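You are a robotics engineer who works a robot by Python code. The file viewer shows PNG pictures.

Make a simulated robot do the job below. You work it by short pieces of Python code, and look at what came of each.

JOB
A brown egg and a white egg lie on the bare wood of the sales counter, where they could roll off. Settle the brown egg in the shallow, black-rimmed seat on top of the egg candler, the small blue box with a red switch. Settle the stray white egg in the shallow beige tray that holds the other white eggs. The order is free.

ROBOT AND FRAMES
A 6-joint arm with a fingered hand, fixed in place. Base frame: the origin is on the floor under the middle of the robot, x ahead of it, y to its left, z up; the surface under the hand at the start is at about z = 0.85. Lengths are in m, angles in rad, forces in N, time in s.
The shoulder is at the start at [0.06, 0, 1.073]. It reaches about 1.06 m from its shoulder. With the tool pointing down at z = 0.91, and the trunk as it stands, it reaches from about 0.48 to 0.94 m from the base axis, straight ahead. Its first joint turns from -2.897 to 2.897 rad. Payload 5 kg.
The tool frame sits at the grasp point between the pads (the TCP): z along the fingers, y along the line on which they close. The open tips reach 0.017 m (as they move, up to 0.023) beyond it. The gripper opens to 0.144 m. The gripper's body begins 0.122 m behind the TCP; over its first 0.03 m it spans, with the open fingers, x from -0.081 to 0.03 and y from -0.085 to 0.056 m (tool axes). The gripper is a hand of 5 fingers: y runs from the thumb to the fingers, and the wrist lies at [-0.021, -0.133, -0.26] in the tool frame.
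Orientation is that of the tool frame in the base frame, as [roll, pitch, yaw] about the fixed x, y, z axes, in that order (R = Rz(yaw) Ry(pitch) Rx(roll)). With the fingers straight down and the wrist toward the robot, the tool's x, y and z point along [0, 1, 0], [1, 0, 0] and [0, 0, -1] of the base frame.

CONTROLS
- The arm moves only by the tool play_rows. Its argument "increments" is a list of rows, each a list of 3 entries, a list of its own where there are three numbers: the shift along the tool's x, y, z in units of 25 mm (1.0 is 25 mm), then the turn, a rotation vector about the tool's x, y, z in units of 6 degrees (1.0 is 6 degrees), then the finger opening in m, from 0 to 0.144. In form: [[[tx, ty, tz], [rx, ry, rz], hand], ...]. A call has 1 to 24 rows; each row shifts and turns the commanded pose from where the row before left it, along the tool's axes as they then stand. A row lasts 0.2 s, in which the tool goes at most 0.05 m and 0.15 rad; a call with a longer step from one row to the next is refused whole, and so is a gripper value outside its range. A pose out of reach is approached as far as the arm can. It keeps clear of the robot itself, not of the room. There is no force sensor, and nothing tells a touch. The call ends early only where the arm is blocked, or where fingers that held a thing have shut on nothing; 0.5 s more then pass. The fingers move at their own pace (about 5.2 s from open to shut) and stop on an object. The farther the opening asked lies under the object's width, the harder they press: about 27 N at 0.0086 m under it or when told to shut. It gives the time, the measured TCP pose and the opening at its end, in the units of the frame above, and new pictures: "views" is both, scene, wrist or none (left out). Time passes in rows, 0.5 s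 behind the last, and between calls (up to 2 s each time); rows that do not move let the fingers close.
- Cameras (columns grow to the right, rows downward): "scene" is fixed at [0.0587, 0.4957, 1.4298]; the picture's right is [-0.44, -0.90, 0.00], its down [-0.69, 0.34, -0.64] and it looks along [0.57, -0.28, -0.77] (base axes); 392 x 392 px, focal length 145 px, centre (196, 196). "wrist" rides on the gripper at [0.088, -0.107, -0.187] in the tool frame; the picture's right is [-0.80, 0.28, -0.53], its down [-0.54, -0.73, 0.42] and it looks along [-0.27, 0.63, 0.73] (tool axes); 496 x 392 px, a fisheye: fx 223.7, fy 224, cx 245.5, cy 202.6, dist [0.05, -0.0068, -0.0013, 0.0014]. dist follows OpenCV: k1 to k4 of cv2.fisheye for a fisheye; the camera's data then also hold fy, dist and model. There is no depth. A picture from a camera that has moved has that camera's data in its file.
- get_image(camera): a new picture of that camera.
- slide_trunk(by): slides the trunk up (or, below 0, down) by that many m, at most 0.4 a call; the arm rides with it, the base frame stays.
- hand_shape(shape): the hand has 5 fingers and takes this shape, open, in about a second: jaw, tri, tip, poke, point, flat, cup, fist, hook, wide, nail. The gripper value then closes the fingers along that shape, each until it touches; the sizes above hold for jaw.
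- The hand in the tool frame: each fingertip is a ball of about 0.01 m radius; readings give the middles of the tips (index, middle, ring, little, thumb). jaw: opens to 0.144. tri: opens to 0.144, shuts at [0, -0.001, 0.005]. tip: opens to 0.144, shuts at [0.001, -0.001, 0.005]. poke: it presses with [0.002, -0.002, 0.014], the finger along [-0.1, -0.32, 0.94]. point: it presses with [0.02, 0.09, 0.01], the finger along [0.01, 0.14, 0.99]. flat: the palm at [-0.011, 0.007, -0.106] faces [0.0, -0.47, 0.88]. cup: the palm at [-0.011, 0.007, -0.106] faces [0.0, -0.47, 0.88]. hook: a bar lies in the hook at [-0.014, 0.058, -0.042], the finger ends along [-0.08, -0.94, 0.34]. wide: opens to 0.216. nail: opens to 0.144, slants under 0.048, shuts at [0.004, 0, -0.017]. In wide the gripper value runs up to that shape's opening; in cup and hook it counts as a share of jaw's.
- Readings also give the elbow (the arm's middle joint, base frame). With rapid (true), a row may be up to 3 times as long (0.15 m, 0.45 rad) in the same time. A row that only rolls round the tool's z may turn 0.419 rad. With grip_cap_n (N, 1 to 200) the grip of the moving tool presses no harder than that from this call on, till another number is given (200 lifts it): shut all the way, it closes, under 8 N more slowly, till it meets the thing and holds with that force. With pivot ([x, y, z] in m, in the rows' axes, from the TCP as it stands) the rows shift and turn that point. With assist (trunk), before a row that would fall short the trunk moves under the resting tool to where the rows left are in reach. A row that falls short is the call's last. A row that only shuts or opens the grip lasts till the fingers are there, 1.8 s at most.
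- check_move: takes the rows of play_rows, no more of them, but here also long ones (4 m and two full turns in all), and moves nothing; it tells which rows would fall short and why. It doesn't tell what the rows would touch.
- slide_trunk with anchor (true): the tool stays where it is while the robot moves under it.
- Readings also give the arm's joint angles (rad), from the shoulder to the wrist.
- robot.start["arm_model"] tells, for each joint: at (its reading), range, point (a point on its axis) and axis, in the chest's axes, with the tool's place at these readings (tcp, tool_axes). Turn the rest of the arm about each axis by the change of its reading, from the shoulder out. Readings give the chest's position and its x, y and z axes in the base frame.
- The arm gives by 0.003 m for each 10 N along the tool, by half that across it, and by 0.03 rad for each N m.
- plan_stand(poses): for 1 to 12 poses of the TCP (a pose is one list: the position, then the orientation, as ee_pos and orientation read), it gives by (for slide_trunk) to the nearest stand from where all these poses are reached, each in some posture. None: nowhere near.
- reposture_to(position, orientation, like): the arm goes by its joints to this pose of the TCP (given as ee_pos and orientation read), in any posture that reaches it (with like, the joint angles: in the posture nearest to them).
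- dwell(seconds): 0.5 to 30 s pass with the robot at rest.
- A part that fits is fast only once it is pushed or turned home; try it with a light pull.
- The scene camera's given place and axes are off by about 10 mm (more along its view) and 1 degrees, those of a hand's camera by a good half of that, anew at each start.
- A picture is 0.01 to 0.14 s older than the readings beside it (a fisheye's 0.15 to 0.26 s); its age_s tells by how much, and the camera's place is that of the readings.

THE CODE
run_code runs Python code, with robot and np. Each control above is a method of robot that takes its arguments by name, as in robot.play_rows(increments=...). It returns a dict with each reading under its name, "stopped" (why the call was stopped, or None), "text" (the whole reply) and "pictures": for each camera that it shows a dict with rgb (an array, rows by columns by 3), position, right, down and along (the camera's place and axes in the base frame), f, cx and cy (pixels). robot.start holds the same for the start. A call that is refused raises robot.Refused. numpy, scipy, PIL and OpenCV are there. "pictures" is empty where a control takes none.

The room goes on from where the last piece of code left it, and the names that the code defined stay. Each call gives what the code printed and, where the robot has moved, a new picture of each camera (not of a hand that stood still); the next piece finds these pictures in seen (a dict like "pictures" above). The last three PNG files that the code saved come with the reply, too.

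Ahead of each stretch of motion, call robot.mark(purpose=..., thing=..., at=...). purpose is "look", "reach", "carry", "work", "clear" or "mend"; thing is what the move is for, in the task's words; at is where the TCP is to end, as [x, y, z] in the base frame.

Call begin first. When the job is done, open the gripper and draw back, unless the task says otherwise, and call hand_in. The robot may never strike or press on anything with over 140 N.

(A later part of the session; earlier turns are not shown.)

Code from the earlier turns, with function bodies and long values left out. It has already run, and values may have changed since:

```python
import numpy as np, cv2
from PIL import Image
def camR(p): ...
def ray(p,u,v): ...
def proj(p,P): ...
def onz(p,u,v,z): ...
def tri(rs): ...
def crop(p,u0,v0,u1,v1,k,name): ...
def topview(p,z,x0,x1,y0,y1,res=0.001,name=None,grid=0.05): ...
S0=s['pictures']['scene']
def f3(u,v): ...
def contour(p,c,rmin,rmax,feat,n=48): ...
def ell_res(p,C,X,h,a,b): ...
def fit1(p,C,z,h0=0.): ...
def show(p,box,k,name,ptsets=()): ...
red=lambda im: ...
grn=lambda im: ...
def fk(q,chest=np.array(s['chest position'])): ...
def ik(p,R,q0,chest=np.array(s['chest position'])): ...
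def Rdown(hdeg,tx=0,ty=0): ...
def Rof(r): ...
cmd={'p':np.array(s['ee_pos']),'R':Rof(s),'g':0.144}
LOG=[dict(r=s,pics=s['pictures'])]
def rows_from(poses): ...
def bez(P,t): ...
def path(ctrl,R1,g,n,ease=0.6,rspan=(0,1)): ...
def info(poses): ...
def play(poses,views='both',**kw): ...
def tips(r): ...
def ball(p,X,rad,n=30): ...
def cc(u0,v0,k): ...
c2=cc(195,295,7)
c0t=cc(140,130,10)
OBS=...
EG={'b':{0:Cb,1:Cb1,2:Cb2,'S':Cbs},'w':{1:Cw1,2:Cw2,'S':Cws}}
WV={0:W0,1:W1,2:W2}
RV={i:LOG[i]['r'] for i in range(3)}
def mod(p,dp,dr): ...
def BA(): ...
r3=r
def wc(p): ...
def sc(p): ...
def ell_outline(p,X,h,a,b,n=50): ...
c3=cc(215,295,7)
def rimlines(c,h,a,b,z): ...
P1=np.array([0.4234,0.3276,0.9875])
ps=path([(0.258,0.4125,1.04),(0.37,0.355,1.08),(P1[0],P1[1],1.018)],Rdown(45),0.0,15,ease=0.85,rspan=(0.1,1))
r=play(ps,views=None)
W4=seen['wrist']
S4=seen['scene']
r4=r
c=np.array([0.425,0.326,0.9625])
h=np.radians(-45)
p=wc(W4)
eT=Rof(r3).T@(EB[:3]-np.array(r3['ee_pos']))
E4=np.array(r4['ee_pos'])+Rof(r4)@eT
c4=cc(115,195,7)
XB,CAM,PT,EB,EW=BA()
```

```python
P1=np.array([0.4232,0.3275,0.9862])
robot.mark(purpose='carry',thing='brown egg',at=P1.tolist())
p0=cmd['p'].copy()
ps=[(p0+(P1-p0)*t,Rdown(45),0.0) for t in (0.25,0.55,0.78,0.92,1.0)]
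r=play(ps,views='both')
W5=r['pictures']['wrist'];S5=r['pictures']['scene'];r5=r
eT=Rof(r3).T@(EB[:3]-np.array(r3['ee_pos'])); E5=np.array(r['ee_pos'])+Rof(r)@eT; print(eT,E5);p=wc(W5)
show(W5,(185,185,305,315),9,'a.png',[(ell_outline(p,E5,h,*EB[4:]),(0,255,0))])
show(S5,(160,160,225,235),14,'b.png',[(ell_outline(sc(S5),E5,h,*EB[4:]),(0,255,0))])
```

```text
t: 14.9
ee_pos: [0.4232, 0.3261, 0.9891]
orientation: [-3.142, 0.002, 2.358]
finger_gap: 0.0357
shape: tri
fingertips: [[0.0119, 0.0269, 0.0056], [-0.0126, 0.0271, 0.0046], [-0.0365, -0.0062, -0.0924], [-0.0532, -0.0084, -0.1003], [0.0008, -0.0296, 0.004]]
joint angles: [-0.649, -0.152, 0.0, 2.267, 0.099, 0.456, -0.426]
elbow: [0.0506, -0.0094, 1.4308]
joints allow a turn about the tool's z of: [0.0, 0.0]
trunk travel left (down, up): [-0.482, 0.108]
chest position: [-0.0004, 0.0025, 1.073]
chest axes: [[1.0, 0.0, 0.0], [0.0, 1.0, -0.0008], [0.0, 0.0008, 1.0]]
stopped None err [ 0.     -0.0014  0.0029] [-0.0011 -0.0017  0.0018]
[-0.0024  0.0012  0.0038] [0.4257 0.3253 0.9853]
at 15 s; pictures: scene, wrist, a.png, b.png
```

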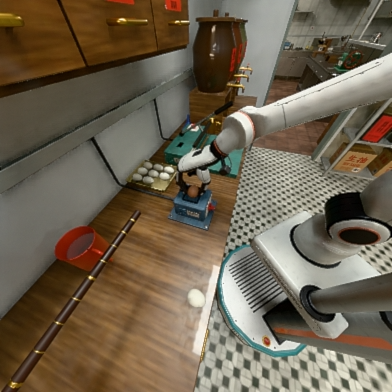

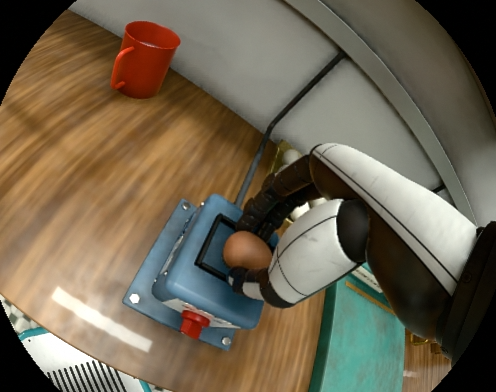

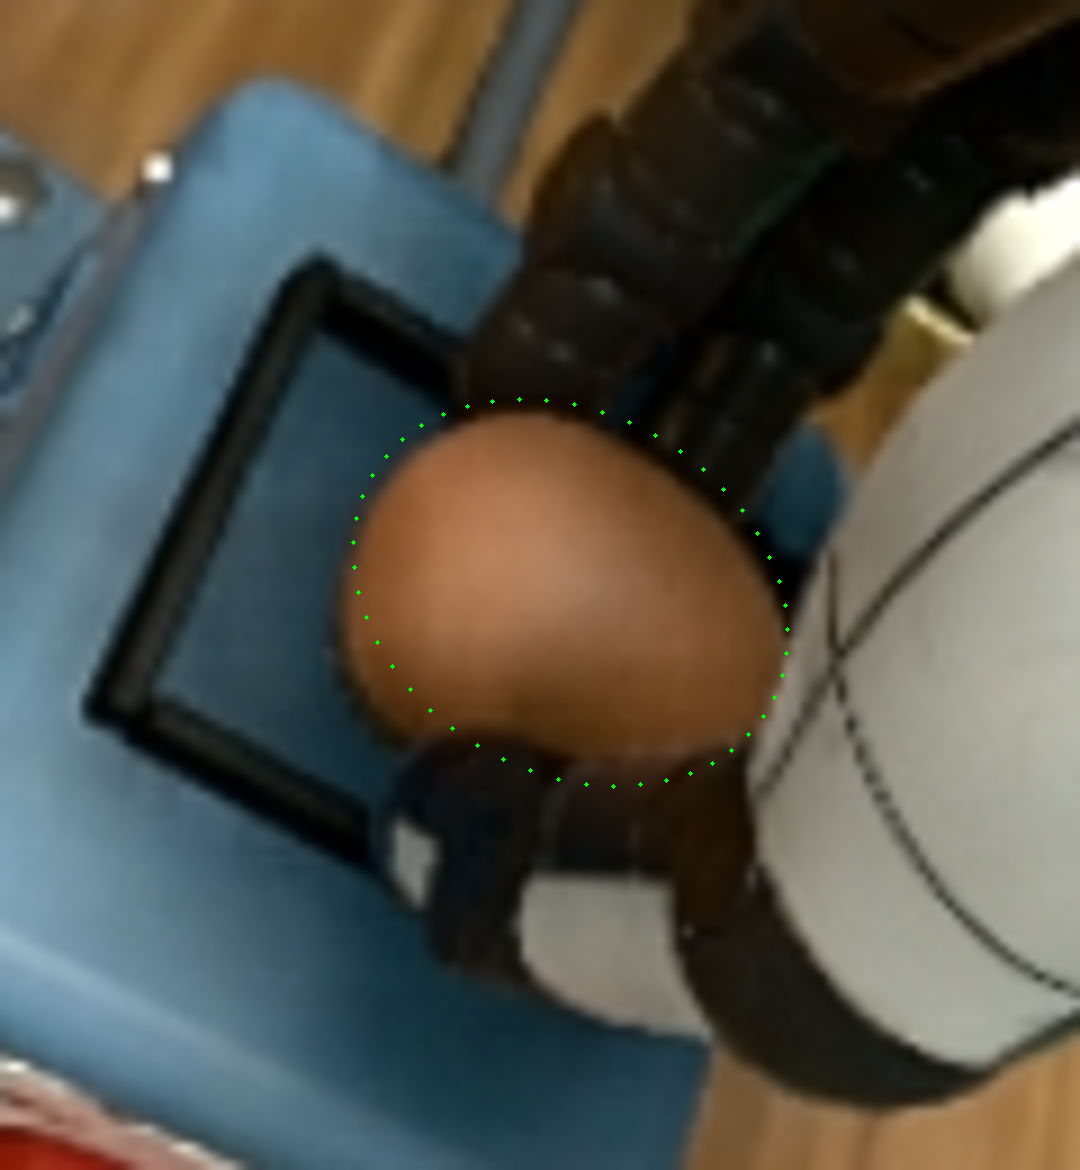

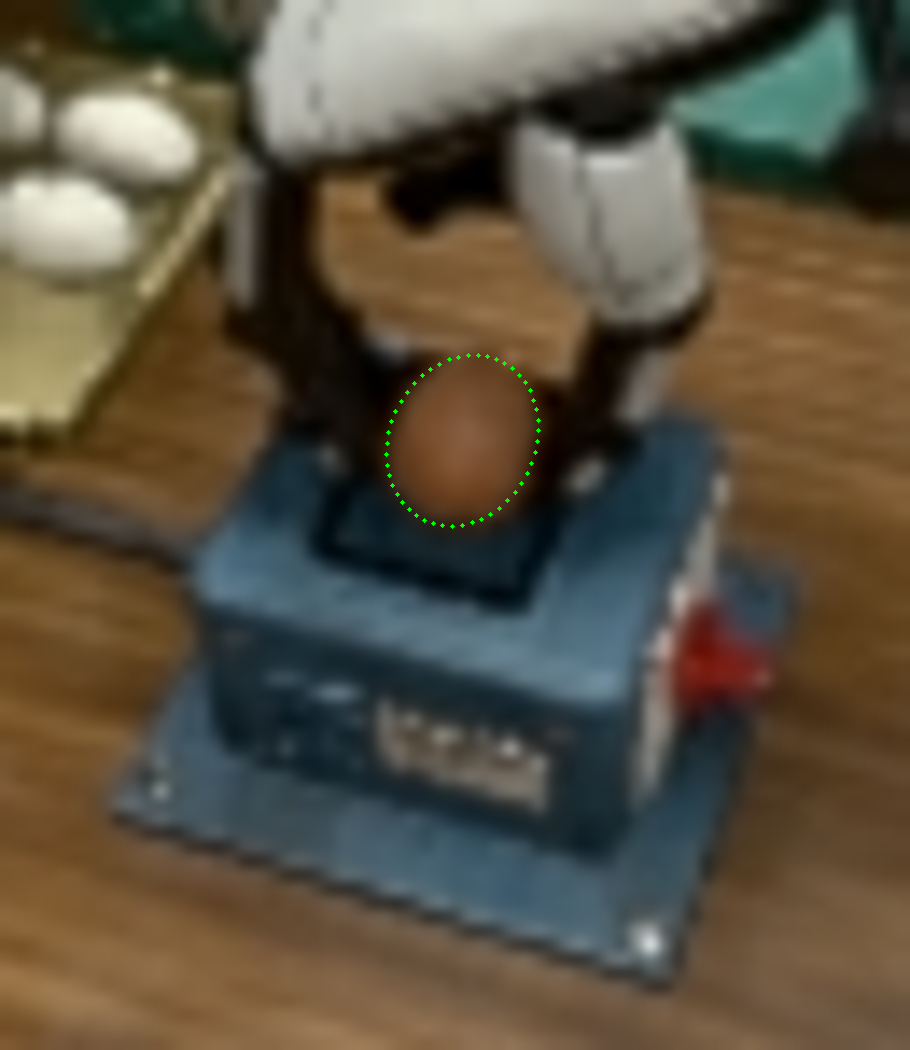

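```python
topview(CAM[0],0.883,0.55,0.90,0.25,0.60,res=0.00035,name='a.png',grid=0.02)
topview(CAM['S'],0.883,0.55,0.90,0.25,0.60,res=0.00035,name='b.png',grid=0.02)
crop(S0,120,152,185,197,18,'c.png')
```

```text
at 15 s; pictures: a.png, b.png, c.png
```

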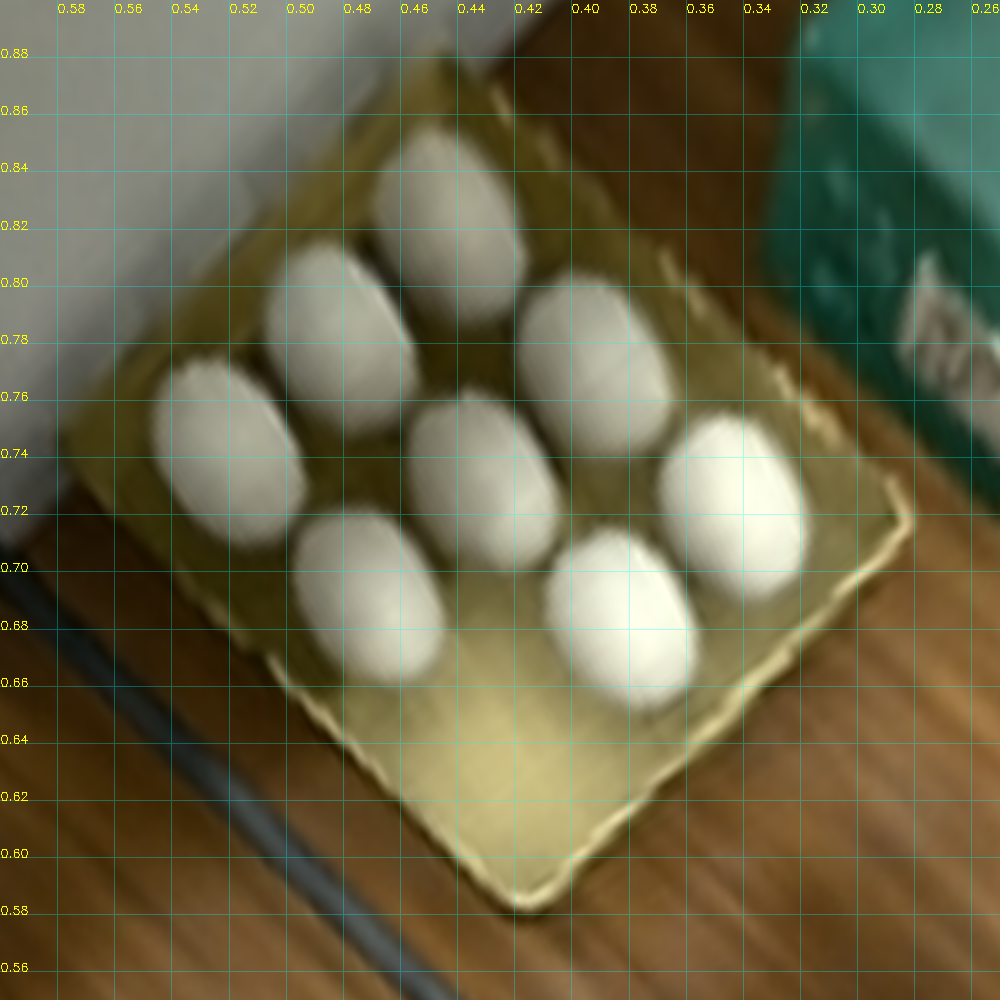

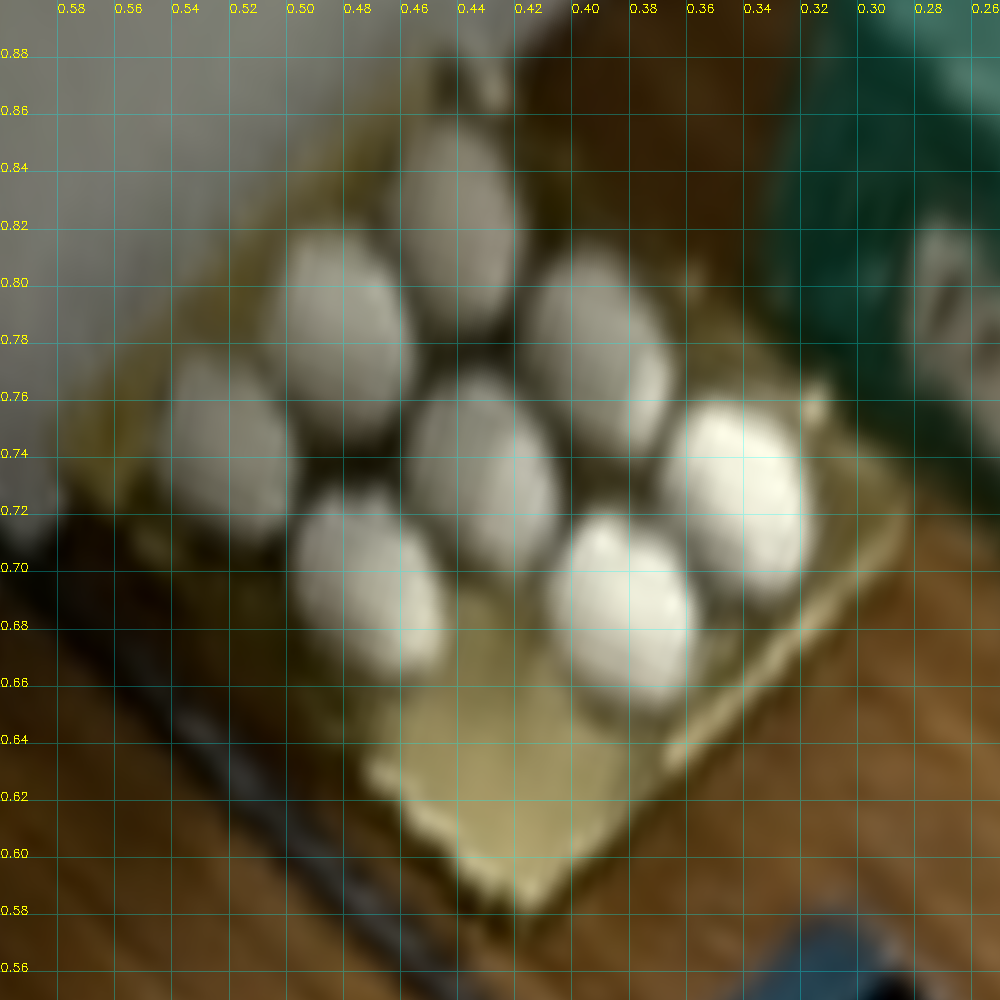

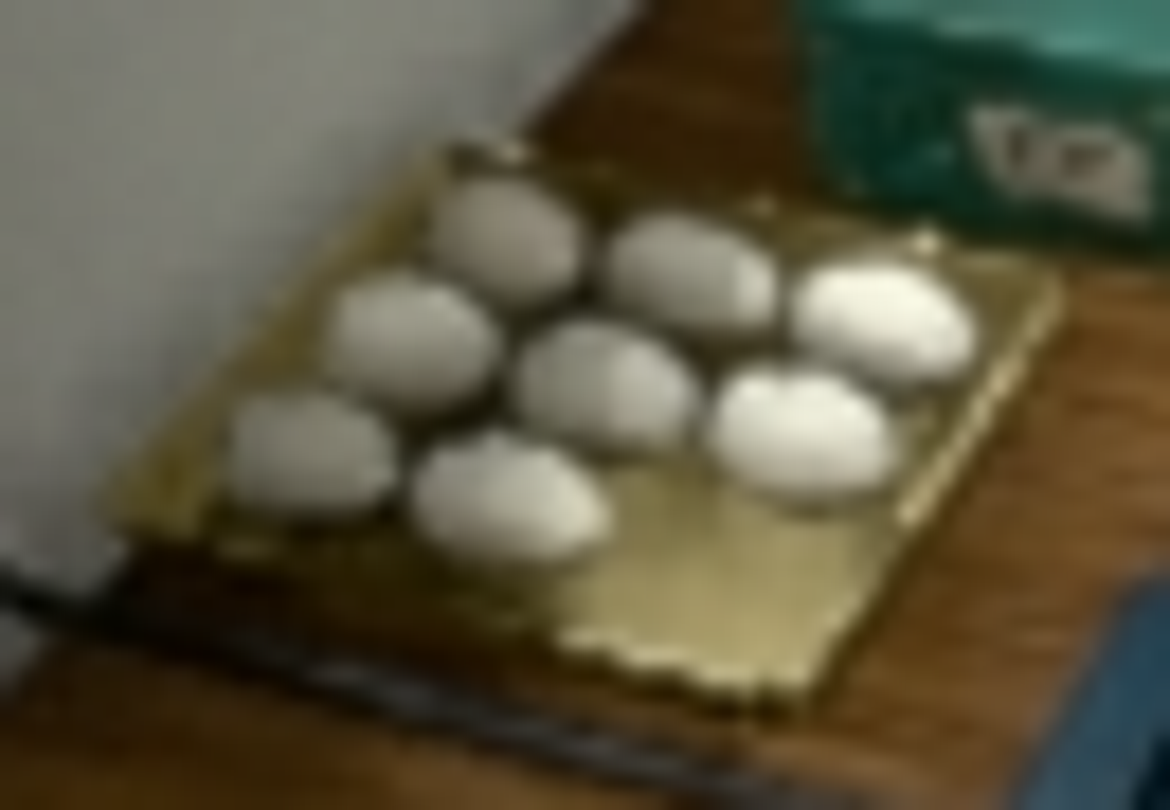

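```python
U1=np.array([0.418,0.332,1.04])
robot.mark(purpose='clear',thing='brown egg',at=U1.tolist())
ps=[(P1,Rdown(45),0.056)]
ps+=path([(P1[0],P1[1],1.025),U1],Rdown(45),0.066,4,ease=0.5)
info(ps)
r=play(ps,views='both')
W6=r['pictures']['wrist'];S6=r['pictures']['scene'];r6=r
show(W6,(165,195,305,325),8,'a.png')
show(S6,(160,160,225,235),14,'b.png')
```

```text
max step 0.01812640995429694 max turn 0.0
every row is in reach
fingertips at the last pose, as now bent (base frame): [[0.429, 0.358, 1.035], [0.446, 0.341, 1.035], [0.439, 0.301, 1.134], [0.45, 0.287, 1.14], [0.397, 0.309, 1.037]]
t: 18.0
ee_pos: [0.4189, 0.3299, 1.0384]
orientation: [-3.142, 0.002, 2.358]
finger_gap: 0.0658
shape: tri
fingertips: [[0.0121, 0.043, 0.0062], [-0.0112, 0.0422, 0.0047], [-0.0355, -0.0101, -0.0786], [-0.0521, -0.0118, -0.0882], [0.0, -0.0445, 0.004]]
joint angles: [-0.665, -0.215, 0.0, 2.194, -0.01, 0.606, -0.38]
elbow: [0.0311, -0.0253, 1.4261]
joints allow a turn about the tool's z of: [0.0, 0.0]
trunk travel left (down, up): [-0.482, 0.108]
chest position: [-0.0002, 0.0027, 1.0728]
chest axes: [[1.0, 0.0, -0.0002], [0.0, 1.0, -0.001], [0.0002, 0.001, 1.0]]
stopped None err [ 0.0009 -0.0021 -0.0016] [-0.0011 -0.0017  0.0018]
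at 18 s; pictures: scene, wrist, a.png, b.png
```

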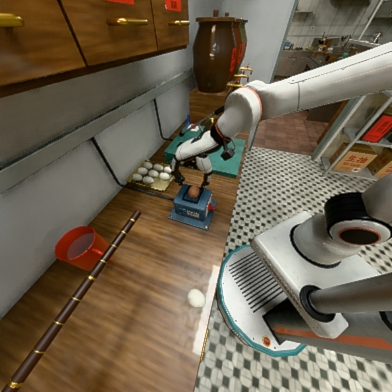

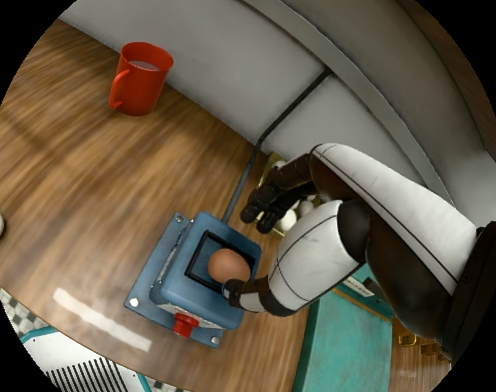

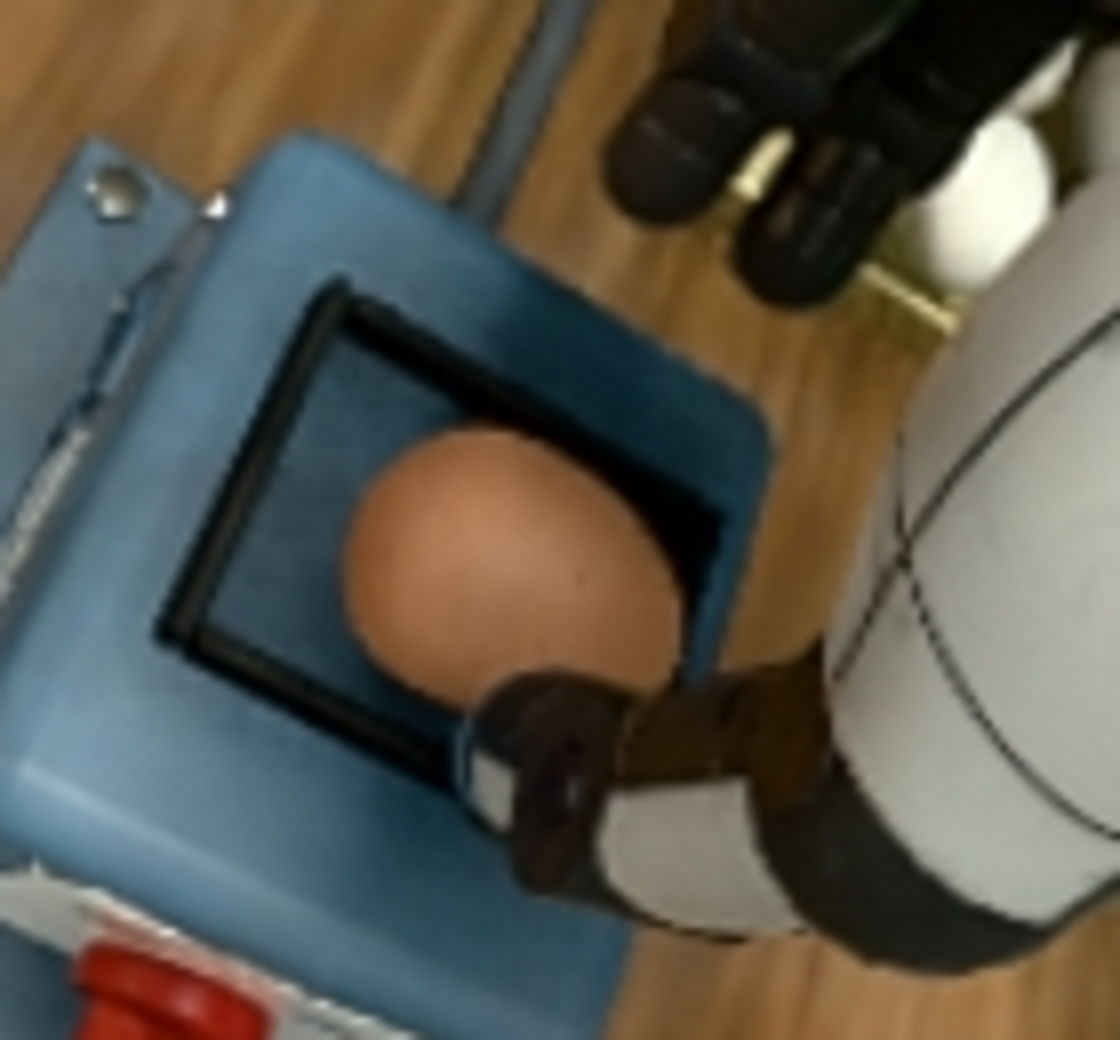

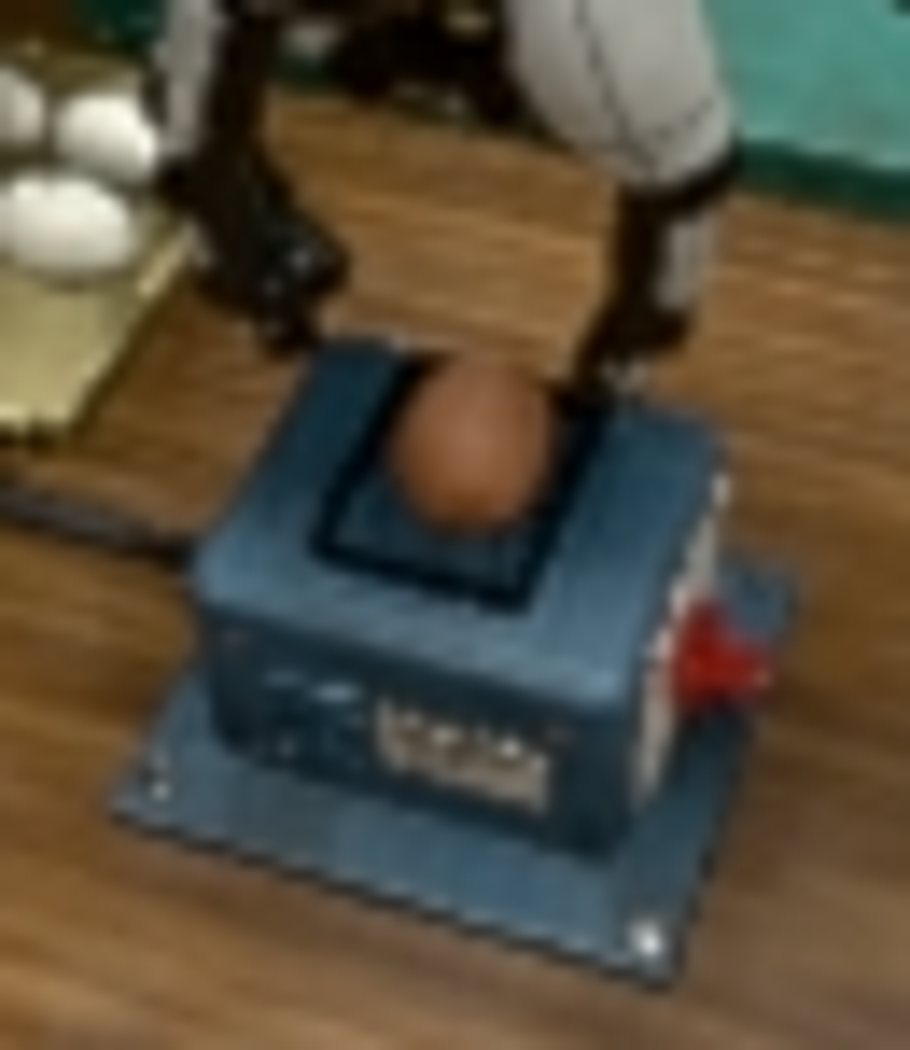

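```python
G2=np.array([0.1075,0.467,0.88])
robot.mark(purpose='reach',thing='white egg',at=G2.tolist())
ps=path([(0.33,0.365,1.07),(0.115,0.46,1.02),(G2[0],G2[1],0.932)],Rdown(130),0.066,17,ease=0.7)
info(ps)
q=r['joint angles']; rt=PT['rod']; rd=np.array([-.707,.707,0])
def drod(X): t=max(0,(X-rt)@rd); return np.linalg.norm(X-rt-t*rd)
ok=True
for pp,RR,g in ps:
    q,e=ik(pp,RR,q); J=fk(q)[2]; d=[drod(X) for X in (J[5],J[6],pp+RR@[0.02,0.075,-0.09],pp+RR@[0.02,0.0,-0.17],pp+RR@[.088,-.107,-.187])]
    print(pp,q,round(e,4),np.round(d,3)); ok&=min(d)>0.07 and e<1e-3
print(ok)
```

```text
max step 0.035454998687321305 max turn 0.11770403848224777
every row is in reach
fingertips at the last pose, as now bent (base frame): [[0.071, 0.491, 0.927], [0.089, 0.507, 0.928], [0.141, 0.481, 1.012], [0.155, 0.49, 1.021], [0.136, 0.432, 0.929]]
[0.4113 0.3345 1.0421] [-0.6739 -0.2196  0.      2.1933  0.0149  0.6203 -0.4278] 0.0 [0.325 0.297 0.256 0.235 0.206]
[0.4002 0.3388 1.0447] [-0.6829 -0.2322  0.      2.198   0.0589  0.6393 -0.5113] 0.0 [0.324 0.293 0.24  0.225 0.208]
[0.3846 0.345  1.0471] [-0.6994 -0.2476  0.      2.2055  0.1074  0.6632 -0.6077] 0.0 [0.321 0.286 0.218 0.21  0.21 ]
[0.3643 0.3533 1.0486] [-0.7256 -0.2639  0.      2.216   0.1555  0.6894 -0.7077] 0.0 [0.316 0.276 0.191 0.191 0.213]
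[0.3395 0.3635 1.0485] [-0.7632 -0.2787  0.      2.2289  0.2008  0.7145 -0.805 ] 0.0 [0.307 0.263 0.161 0.17  0.216]
[0.3112 0.3754 1.0463] [-0.8122 -0.2888  0.      2.243   0.2438  0.7353 -0.8969] 0.0 [0.296 0.248 0.13  0.148 0.219]
[0.2803 0.3886 1.0417] [-0.8707 -0.2907  0.      2.2562  0.2867  0.7494 -0.9845] 0.0 [0.281 0.23  0.105 0.127 0.224]
[0.2484 0.4024 1.0347] [-0.935  -0.2816  0.      2.2665  0.3321  0.7568 -1.0717] 0.0 [0.264 0.211 0.096 0.113 0.228]
[0.2171 0.416  1.0253] [-0.9997 -0.2598  0.      2.272   0.382   0.7594 -1.1637] 0.0 [0.245 0.193 0.108 0.109 0.233]
[0.1882 0.4288 1.0138] [-1.0592 -0.2257  0.      2.2718  0.4364  0.761  -1.2648] 0.0 [0.226 0.177 0.127 0.116 0.238]
[0.1631 0.4402 1.0009] [-1.1092 -0.1818  0.      2.2659  0.4923  0.7657 -1.3757] 0.0 [0.208 0.163 0.147 0.129 0.242]
[0.1426 0.4495 0.9871] [-1.1472 -0.1318  0.      2.2552  0.5445  0.7766 -1.4928] 0.0 [0.191 0.153 0.168 0.142 0.244]
[0.1274 0.4567 0.9731] [-1.1727 -0.0799  0.      2.2413  0.588   0.7942 -1.6095] 0.0 [0.175 0.146 0.187 0.154 0.245]
[0.1172 0.4616 0.9598] [-1.1872 -0.0302  0.      2.226   0.6196  0.8168 -1.7182] 0.0 [0.163 0.142 0.204 0.164 0.246]
[0.1112 0.4647 0.9479] [-1.1931  0.0137  0.      2.2111  0.6392  0.8411 -1.8122] 0.0 [0.153 0.141 0.218 0.172 0.246]
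[0.1084 0.4663 0.9384] [-1.1938  0.0487  0.      2.1985  0.6492  0.863  -1.8858] 0.0 [0.146 0.14  0.229 0.178 0.245]
[0.1075 0.467  0.932 ] [-1.1923  0.0722  0.      2.1896  0.653   0.8789 -1.9346] 0.0 [0.142 0.141 0.236 0.182 0.245]
True
at 18 s; pictures: scene, wrist
```

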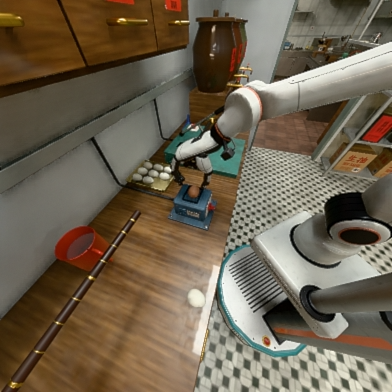

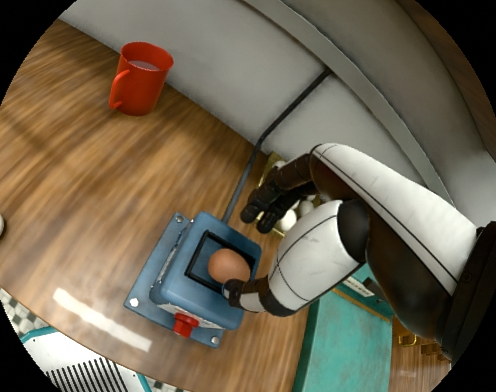

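```python
r=play(ps,views=None)
```

```text
t: 22.1
ee_pos: [0.1089, 0.4644, 0.9333]
orientation: [3.138, -0.006, -2.445]
finger_gap: 0.0658
shape: tri
fingertips: [[0.0121, 0.043, 0.0062], [-0.0112, 0.0422, 0.0047], [-0.0355, -0.0101, -0.0786], [-0.0521, -0.0118, -0.0882], [0.0, -0.0445, 0.004]]
joint angles: [-1.187, 0.061, 0.0, 2.192, 0.649, 0.892, -1.936]
elbow: [0.0822, 0.0567, 1.4257]
joints allow a turn about the tool's z of: [0.524, -1.222]
trunk travel left (down, up): [-0.482, 0.108]
chest position: [-0.0005, 0.0033, 1.0728]
chest axes: [[1.0, 0.0, 0.0001], [0.0, 1.0, -0.0015], [-0.0001, 0.0015, 1.0]]
stopped None err [ 0.0014 -0.0026  0.0013] [-0.0011  0.0069 -0.0015]
at 22 s; pictures: scene, wrist
```

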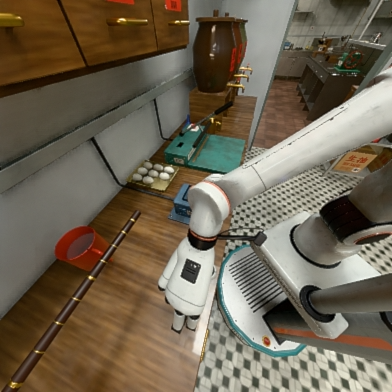

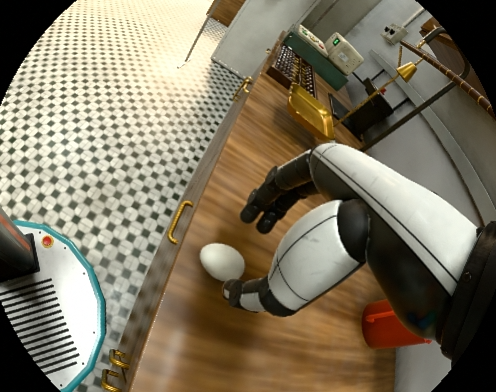

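```python
g=robot.get_image(camera='wrist'); print(g['text'])
W7=seen['wrist'];r7=r
print(W7['position'],g['pictures']['wrist']['position'])
Cw7=contour(W7,(222,261),13,28,lambda im:im[...,2])
pred=ell_outline(wc(W7),EW[:3],*EW[3:])
WV[7]=W7;RV[7]=r7;EG['w'][7]=Cw7
XB,CAM,PT,EB,EW=BA()
print(fit1(wc(W7),Cw7,EW[2],0.7))
show(W7,(185,195,295,315),9,'a.png',[(pred,(0,255,0)),(Cw7,(0,0,255))])
print('brown in tool at pregrasp',Rof(LOG[2]['r']).T@(EB[:3]-LOG[2]['r']['ee_pos']),'white',Rof(r7).T@(EW[:3]-r7['ee_pos']))
print(Rof(r7).T@(W7['position']-r7['ee_pos']))
```

```text
taken
[0.1106 0.3255 1.121 ] [0.1106 0.3255 1.121 ]
rms 0.6946816254361091 wrist [-0.0024 -0.0007 -0.007   0.009   0.0005 -0.0027] [0.0011 0.0012 0.0015 0.0037 0.0033 0.0035] scene [ 0.008  -0.0006  0.0039  0.0104 -0.0041 -0.0038]
brown [0.2593 0.4118 0.8742 0.2214 0.0283 0.0213] [0.0008 0.0011 0.0023 0.0387 0.0004 0.0003]
white [0.1058 0.4653 0.8743 0.7061 0.0307 0.0221] [0.0009 0.0015 0.0021 0.0313 0.0004 0.0003]
sA [0.4302 0.4334 0.8688] [0.0015 0.0014 0.0027]
sB [0.316  0.3177 0.8671] [0.0009 0.0008 0.0027]
sC [0.4144 0.2186 0.8758] [0.0021 0.0017 0.0051]
lens [0.4237 0.3272 0.9627] [0.0014 0.0011 0.0022]
seatBL [0.4188 0.3734 0.9706] [0.0013 0.001  0.0021]
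seatFL [0.3769 0.3309 0.967 ] [0.0012 0.0009 0.0021]
seatBR [0.4731 0.3198 0.97  ] [0.0028 0.0019 0.006 ]
seatFR [0.4317 0.2753 0.9664] [0.0022 0.0023 0.0059]
ebl [0.7377 0.5194 0.8864] [0.0047 0.0029 0.0043]
eml [0.6912 0.4703 0.8819] [0.0039 0.0025 0.004 ]
ebm [0.7772 0.4802 0.8867] [0.0052 0.0029 0.0045]
emm [0.7299 0.4313 0.8838] [0.0044 0.0025 0.0041]
efm [0.6758 0.3831 0.8907] [0.008  0.0024 0.0101]
efr [0.7175 0.3436 0.8877] [0.0099 0.0029 0.0114]
rod [0.233  0.5172 1.2132] [0.0016 0.0028 0.0018]
oFL [0.3725 0.3306 0.9636] [0.0011 0.0009 0.002 ]
oBL [0.4201 0.3786 0.9637] [0.0014 0.0011 0.0021]
lab [0.35   0.3355 0.9   ] [0.0016 0.001  0.0027]
lab2 [0.3863 0.3722 0.9269] [0.0017 0.0012 0.0024]
lab3 [0.3482 0.3026 0.8711] [0.0013 0.0008 0.0028]
lab4 [0.3477 0.3032 0.9521] [0.0011 0.0008 0.0023]
cable [0.711  0.6149 1.1453] [0.0044 0.0028 0.0026]
(array([0.1055, 0.465 , 0.7256, 0.0308, 0.0221]), np.float64(41.57588435438344), np.float64(0.5210132679532324))
brown in tool at pregrasp [0.0017 0.0038 0.0607] white [0.0015 0.0025 0.059 ]
[ 0.0889 -0.107  -0.1876]
at 22 s; pictures: a.png
```

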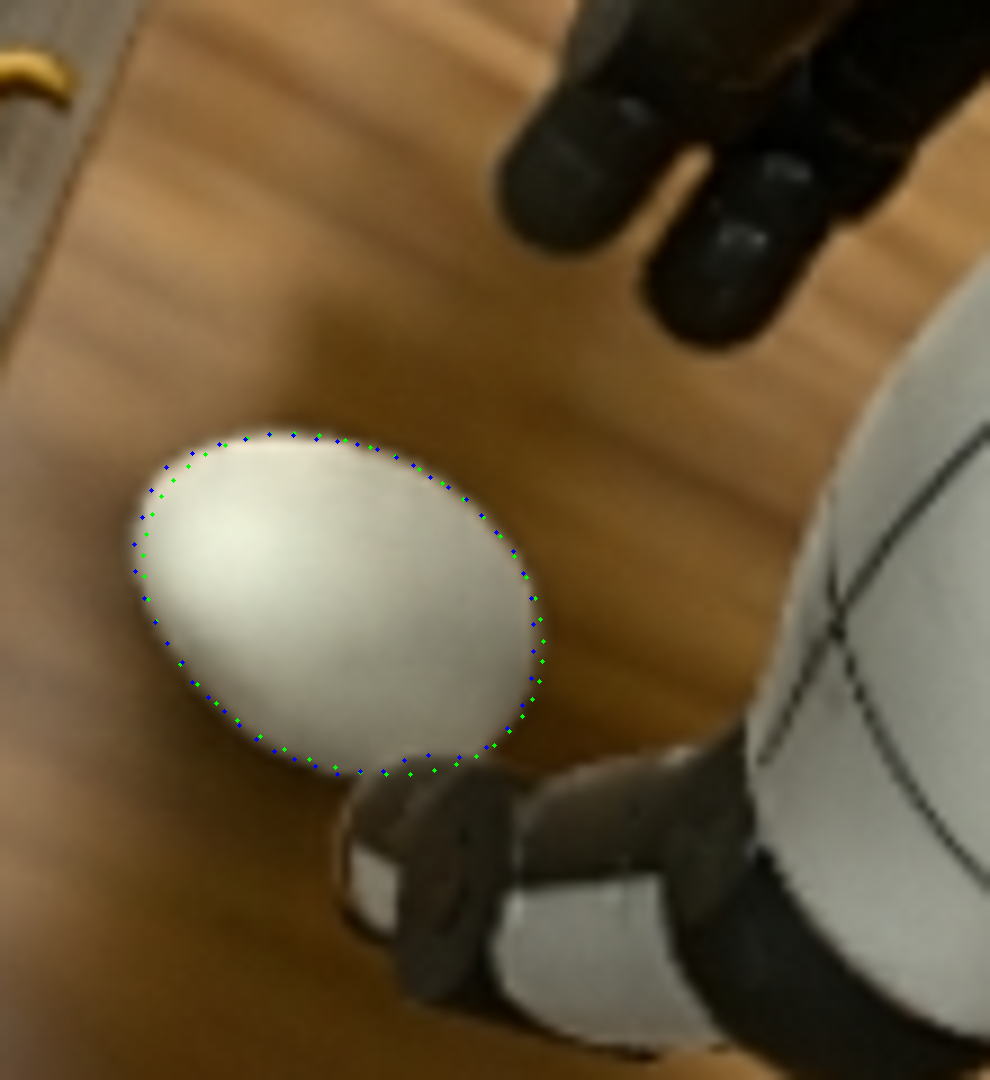

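```python
G2=np.array([0.106,0.4688,0.880])
robot.mark(purpose='reach',thing='white egg',at=G2.tolist())
ps=path([(G2[0],G2[1],0.91),G2],Rdown(131),0.059,5,ease=0.9)
ps+=[(G2,Rdown(131),0.059),(G2,Rdown(131),0.0)]
r=play(ps,views='both',grip_cap_n=6)
W8=r['pictures']['wrist'];r8=r;T=tips(r)
show(W8,(205,195,300,310),10,'a.png',[(ell_outline(wc(W8),EW[:3],*EW[3:]),(0,255,0))]+[(ball(wc(W8),T[i],0.009),(255,255,0)) for i in (0,1,4)])
print(Rof(r8).T@(EW[:3]-r8['ee_pos']))
```

```text
t: 25.4
ee_pos: [0.1065, 0.4668, 0.8804]
orientation: [-3.141, -0.001, -2.428]
finger_gap: 0.0368
shape: tri
fingertips: [[0.0118, 0.0273, 0.0067], [-0.0122, 0.0291, 0.0047], [-0.0349, -0.0106, -0.0864], [-0.0505, -0.0104, -0.0941], [-0.0008, -0.031, 0.0045]]
joint angles: [-1.194, 0.171, 0.0, 2.217, 0.791, 0.801, -2.079]
elbow: [0.0965, 0.0895, 1.4153]
joints allow a turn about the tool's z of: [0.698, -1.222]
trunk travel left (down, up): [-0.482, 0.108]
chest position: [-0.0005, 0.0034, 1.0728]
chest axes: [[1.0, 0.0, 0.0001], [0.0, 1.0, -0.0016], [-0.0001, 0.0016, 1.0]]
stopped None err [ 0.0005 -0.002   0.0004] [-0.0011  0.0004 -0.002 ]
[ 0.0015 -0.0007  0.0061]
at 25 s; pictures: scene, wrist, a.png
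```

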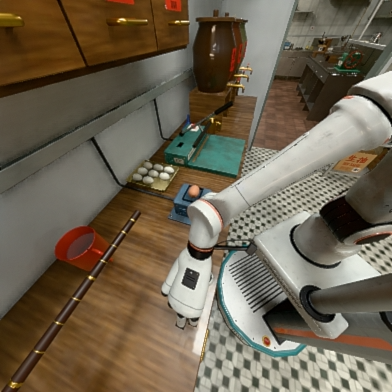

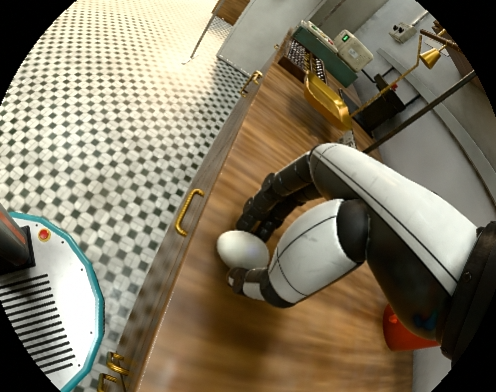

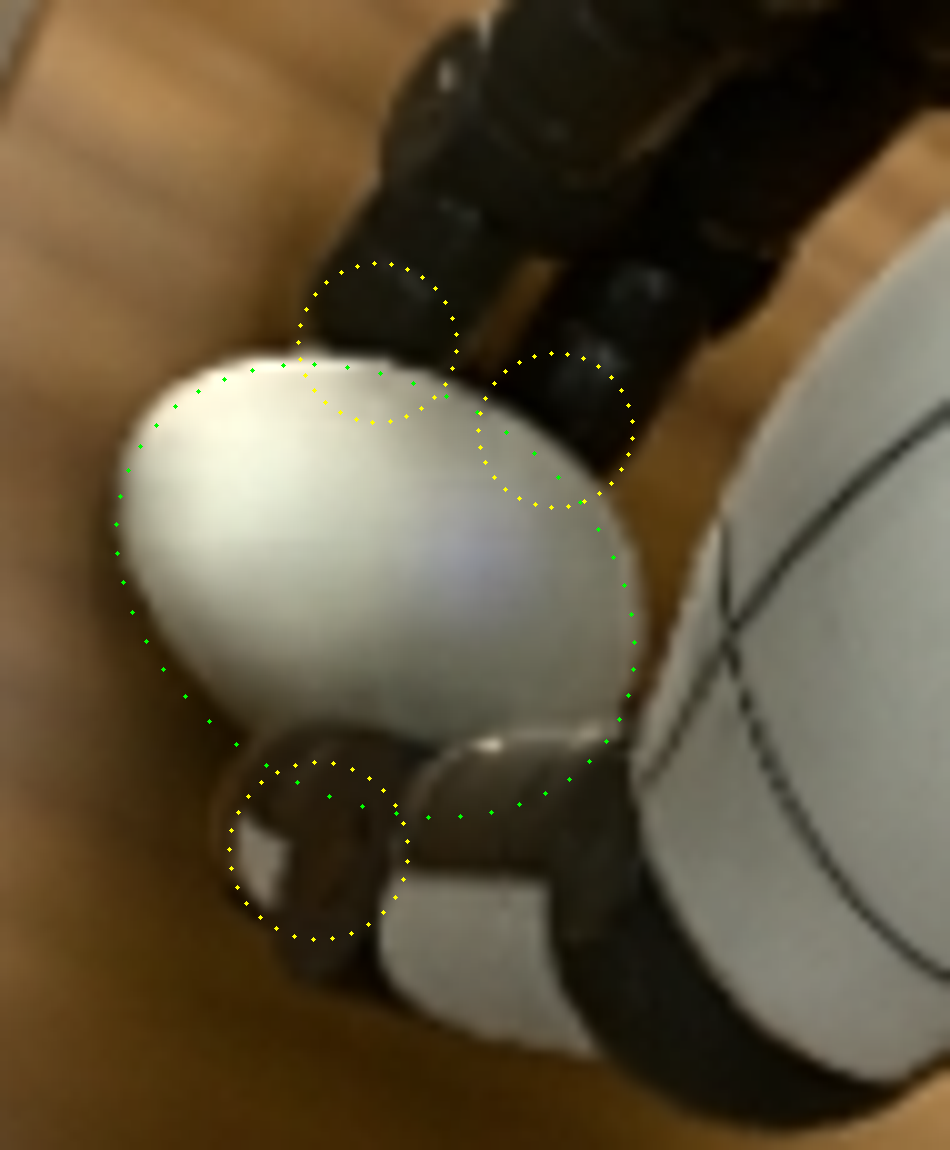

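```python
def sideview(p,r,x,res=0.0002):
    ys=np.arange(0.10,-0.10,-res); zs=np.arange(-0.10,0.04,res); Z,Y=np.meshgrid(zs,ys,indexing='ij')
    P=np.stack([np.full_like(Y,x),Y,Z],-1)@Rof(r).T+r['ee_pos']; uv=proj(p,P).astype(np.float32)
    im=cv2.remap(p['rgb'],uv[...,0],uv[...,1],cv2.INTER_CUBIC); im=(255*(im/255.)**0.6).astype(np.uint8)
    for y in np.arange(-0.08,0.1,0.02): c_=int((0.1-y)/res); cv2.line(im,(c_,0),(c_,2000),(0,200,200),1); cv2.putText(im,f'{y:.2f}',(c_,12),0,.4,(255,255,0))
    for z in np.arange(-0.08,0.04,0.02): c_=int((z+.1)/res); cv2.line(im,(0,c_),(2000,c_),(0,200,200),1); cv2.putText(im,f'{z:.2f}',(0,c_),0,.4,(255,255,0))
    return im
Image.fromarray(sideview(wc(W4),r4,0.012)).save('a.png');Image.fromarray(sideview(sc(S4),r4,0.0)).save('b.png')
for a,b in (((520,15),(1290,178)),((540,68),(1250,240)),((565,133),(1205,318))): print(tri([ray(CAM['S'],*f3(*a)),ray(CAM[0],*f3(*b))]))
for nm,z in(('cab',1.33),('cab',1.36)): print(onz(CAM[0],*f3(1098,195),z),onz(CAM[0],*f3(850,0),z),onz(CAM['S'],*f3(258,195),z))
# tray rim height: left rim seen from W0, W2, W4
A=np.array([1,1,0])/2**.5;B=np.array([1,-1,0])/2**.5
for z in (0.865,0.875,0.885,0.895):
    print(z,'W0',[round(onz(CAM[0],*c0t(*uv),z)@B,4) for uv in ((160,450),(240,780))],'W2',[round(onz(CAM[2],*c2(*uv),z)@B,4) for uv in ((1200,397),(1350,255))],'W3',round(onz(CAM[3],*c3(1345,303),z)@B,4),
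      'front W0',[round(onz(CAM[0],*c0t(*uv),z)@A,4) for uv in ((400,822),(780,757))],'W6',[round(onz(wc(W6),*cc(165,195,8)(*uv),z)@A,4) for uv in ((890,283),(940,315))])
crop(W4,240,135,310,240,10,'c.png')
```

```text
(array([0.6936, 0.2538, 1.4644]), [np.float64(0.002514343009684226), np.float64(0.002514343009684564)])
(array([0.7706, 0.2054, 1.4335]), [np.float64(0.0021636906139899377), np.float64(0.0021636906139899607)])
(array([0.8592, 0.1365, 1.3755]), [np.float64(0.0004163387777187653), np.float64(0.0004163387777187363)])
[ 2.3089 -0.1243  1.33  ] [1.3625 0.5652 1.33  ] [0.8976 0.5427 1.33  ]
[1.292 0.152 1.36 ] [0.8291 0.4892 1.36  ] [0.6382 0.5256 1.36  ]
0.865 W0 [np.float64(0.1212), np.float64(0.1202)] W2 [np.float64(0.126), np.float64(0.1265)] W3 0.1335 front W0 [np.float64(0.7116), np.float64(0.7135)] W6 [np.float64(0.7181), np.float64(0.7187)]
0.875 W0 [np.float64(0.1176), np.float64(0.1166)] W2 [np.float64(0.119), np.float64(0.1194)] W3 0.1238 front W0 [np.float64(0.7079), np.float64(0.7098)] W6 [np.float64(0.7098), np.float64(0.7104)]
0.885 W0 [np.float64(0.114), np.float64(0.113)] W2 [np.float64(0.1119), np.float64(0.1123)] W3 0.1142 front W0 [np.float64(0.7043), np.float64(0.7061)] W6 [np.float64(0.7015), np.float64(0.7021)]
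0.895 W0 [np.float64(0.1103), np.float64(0.1093)] W2 [np.float64(0.1048), np.float64(0.1051)] W3 0.1045 front W0 [np.float64(0.7006), np.float64(0.7024)] W6 [np.float64(0.6932), np.float64(0.6938)]
at 25 s; pictures: a.png, b.png, c.png
```

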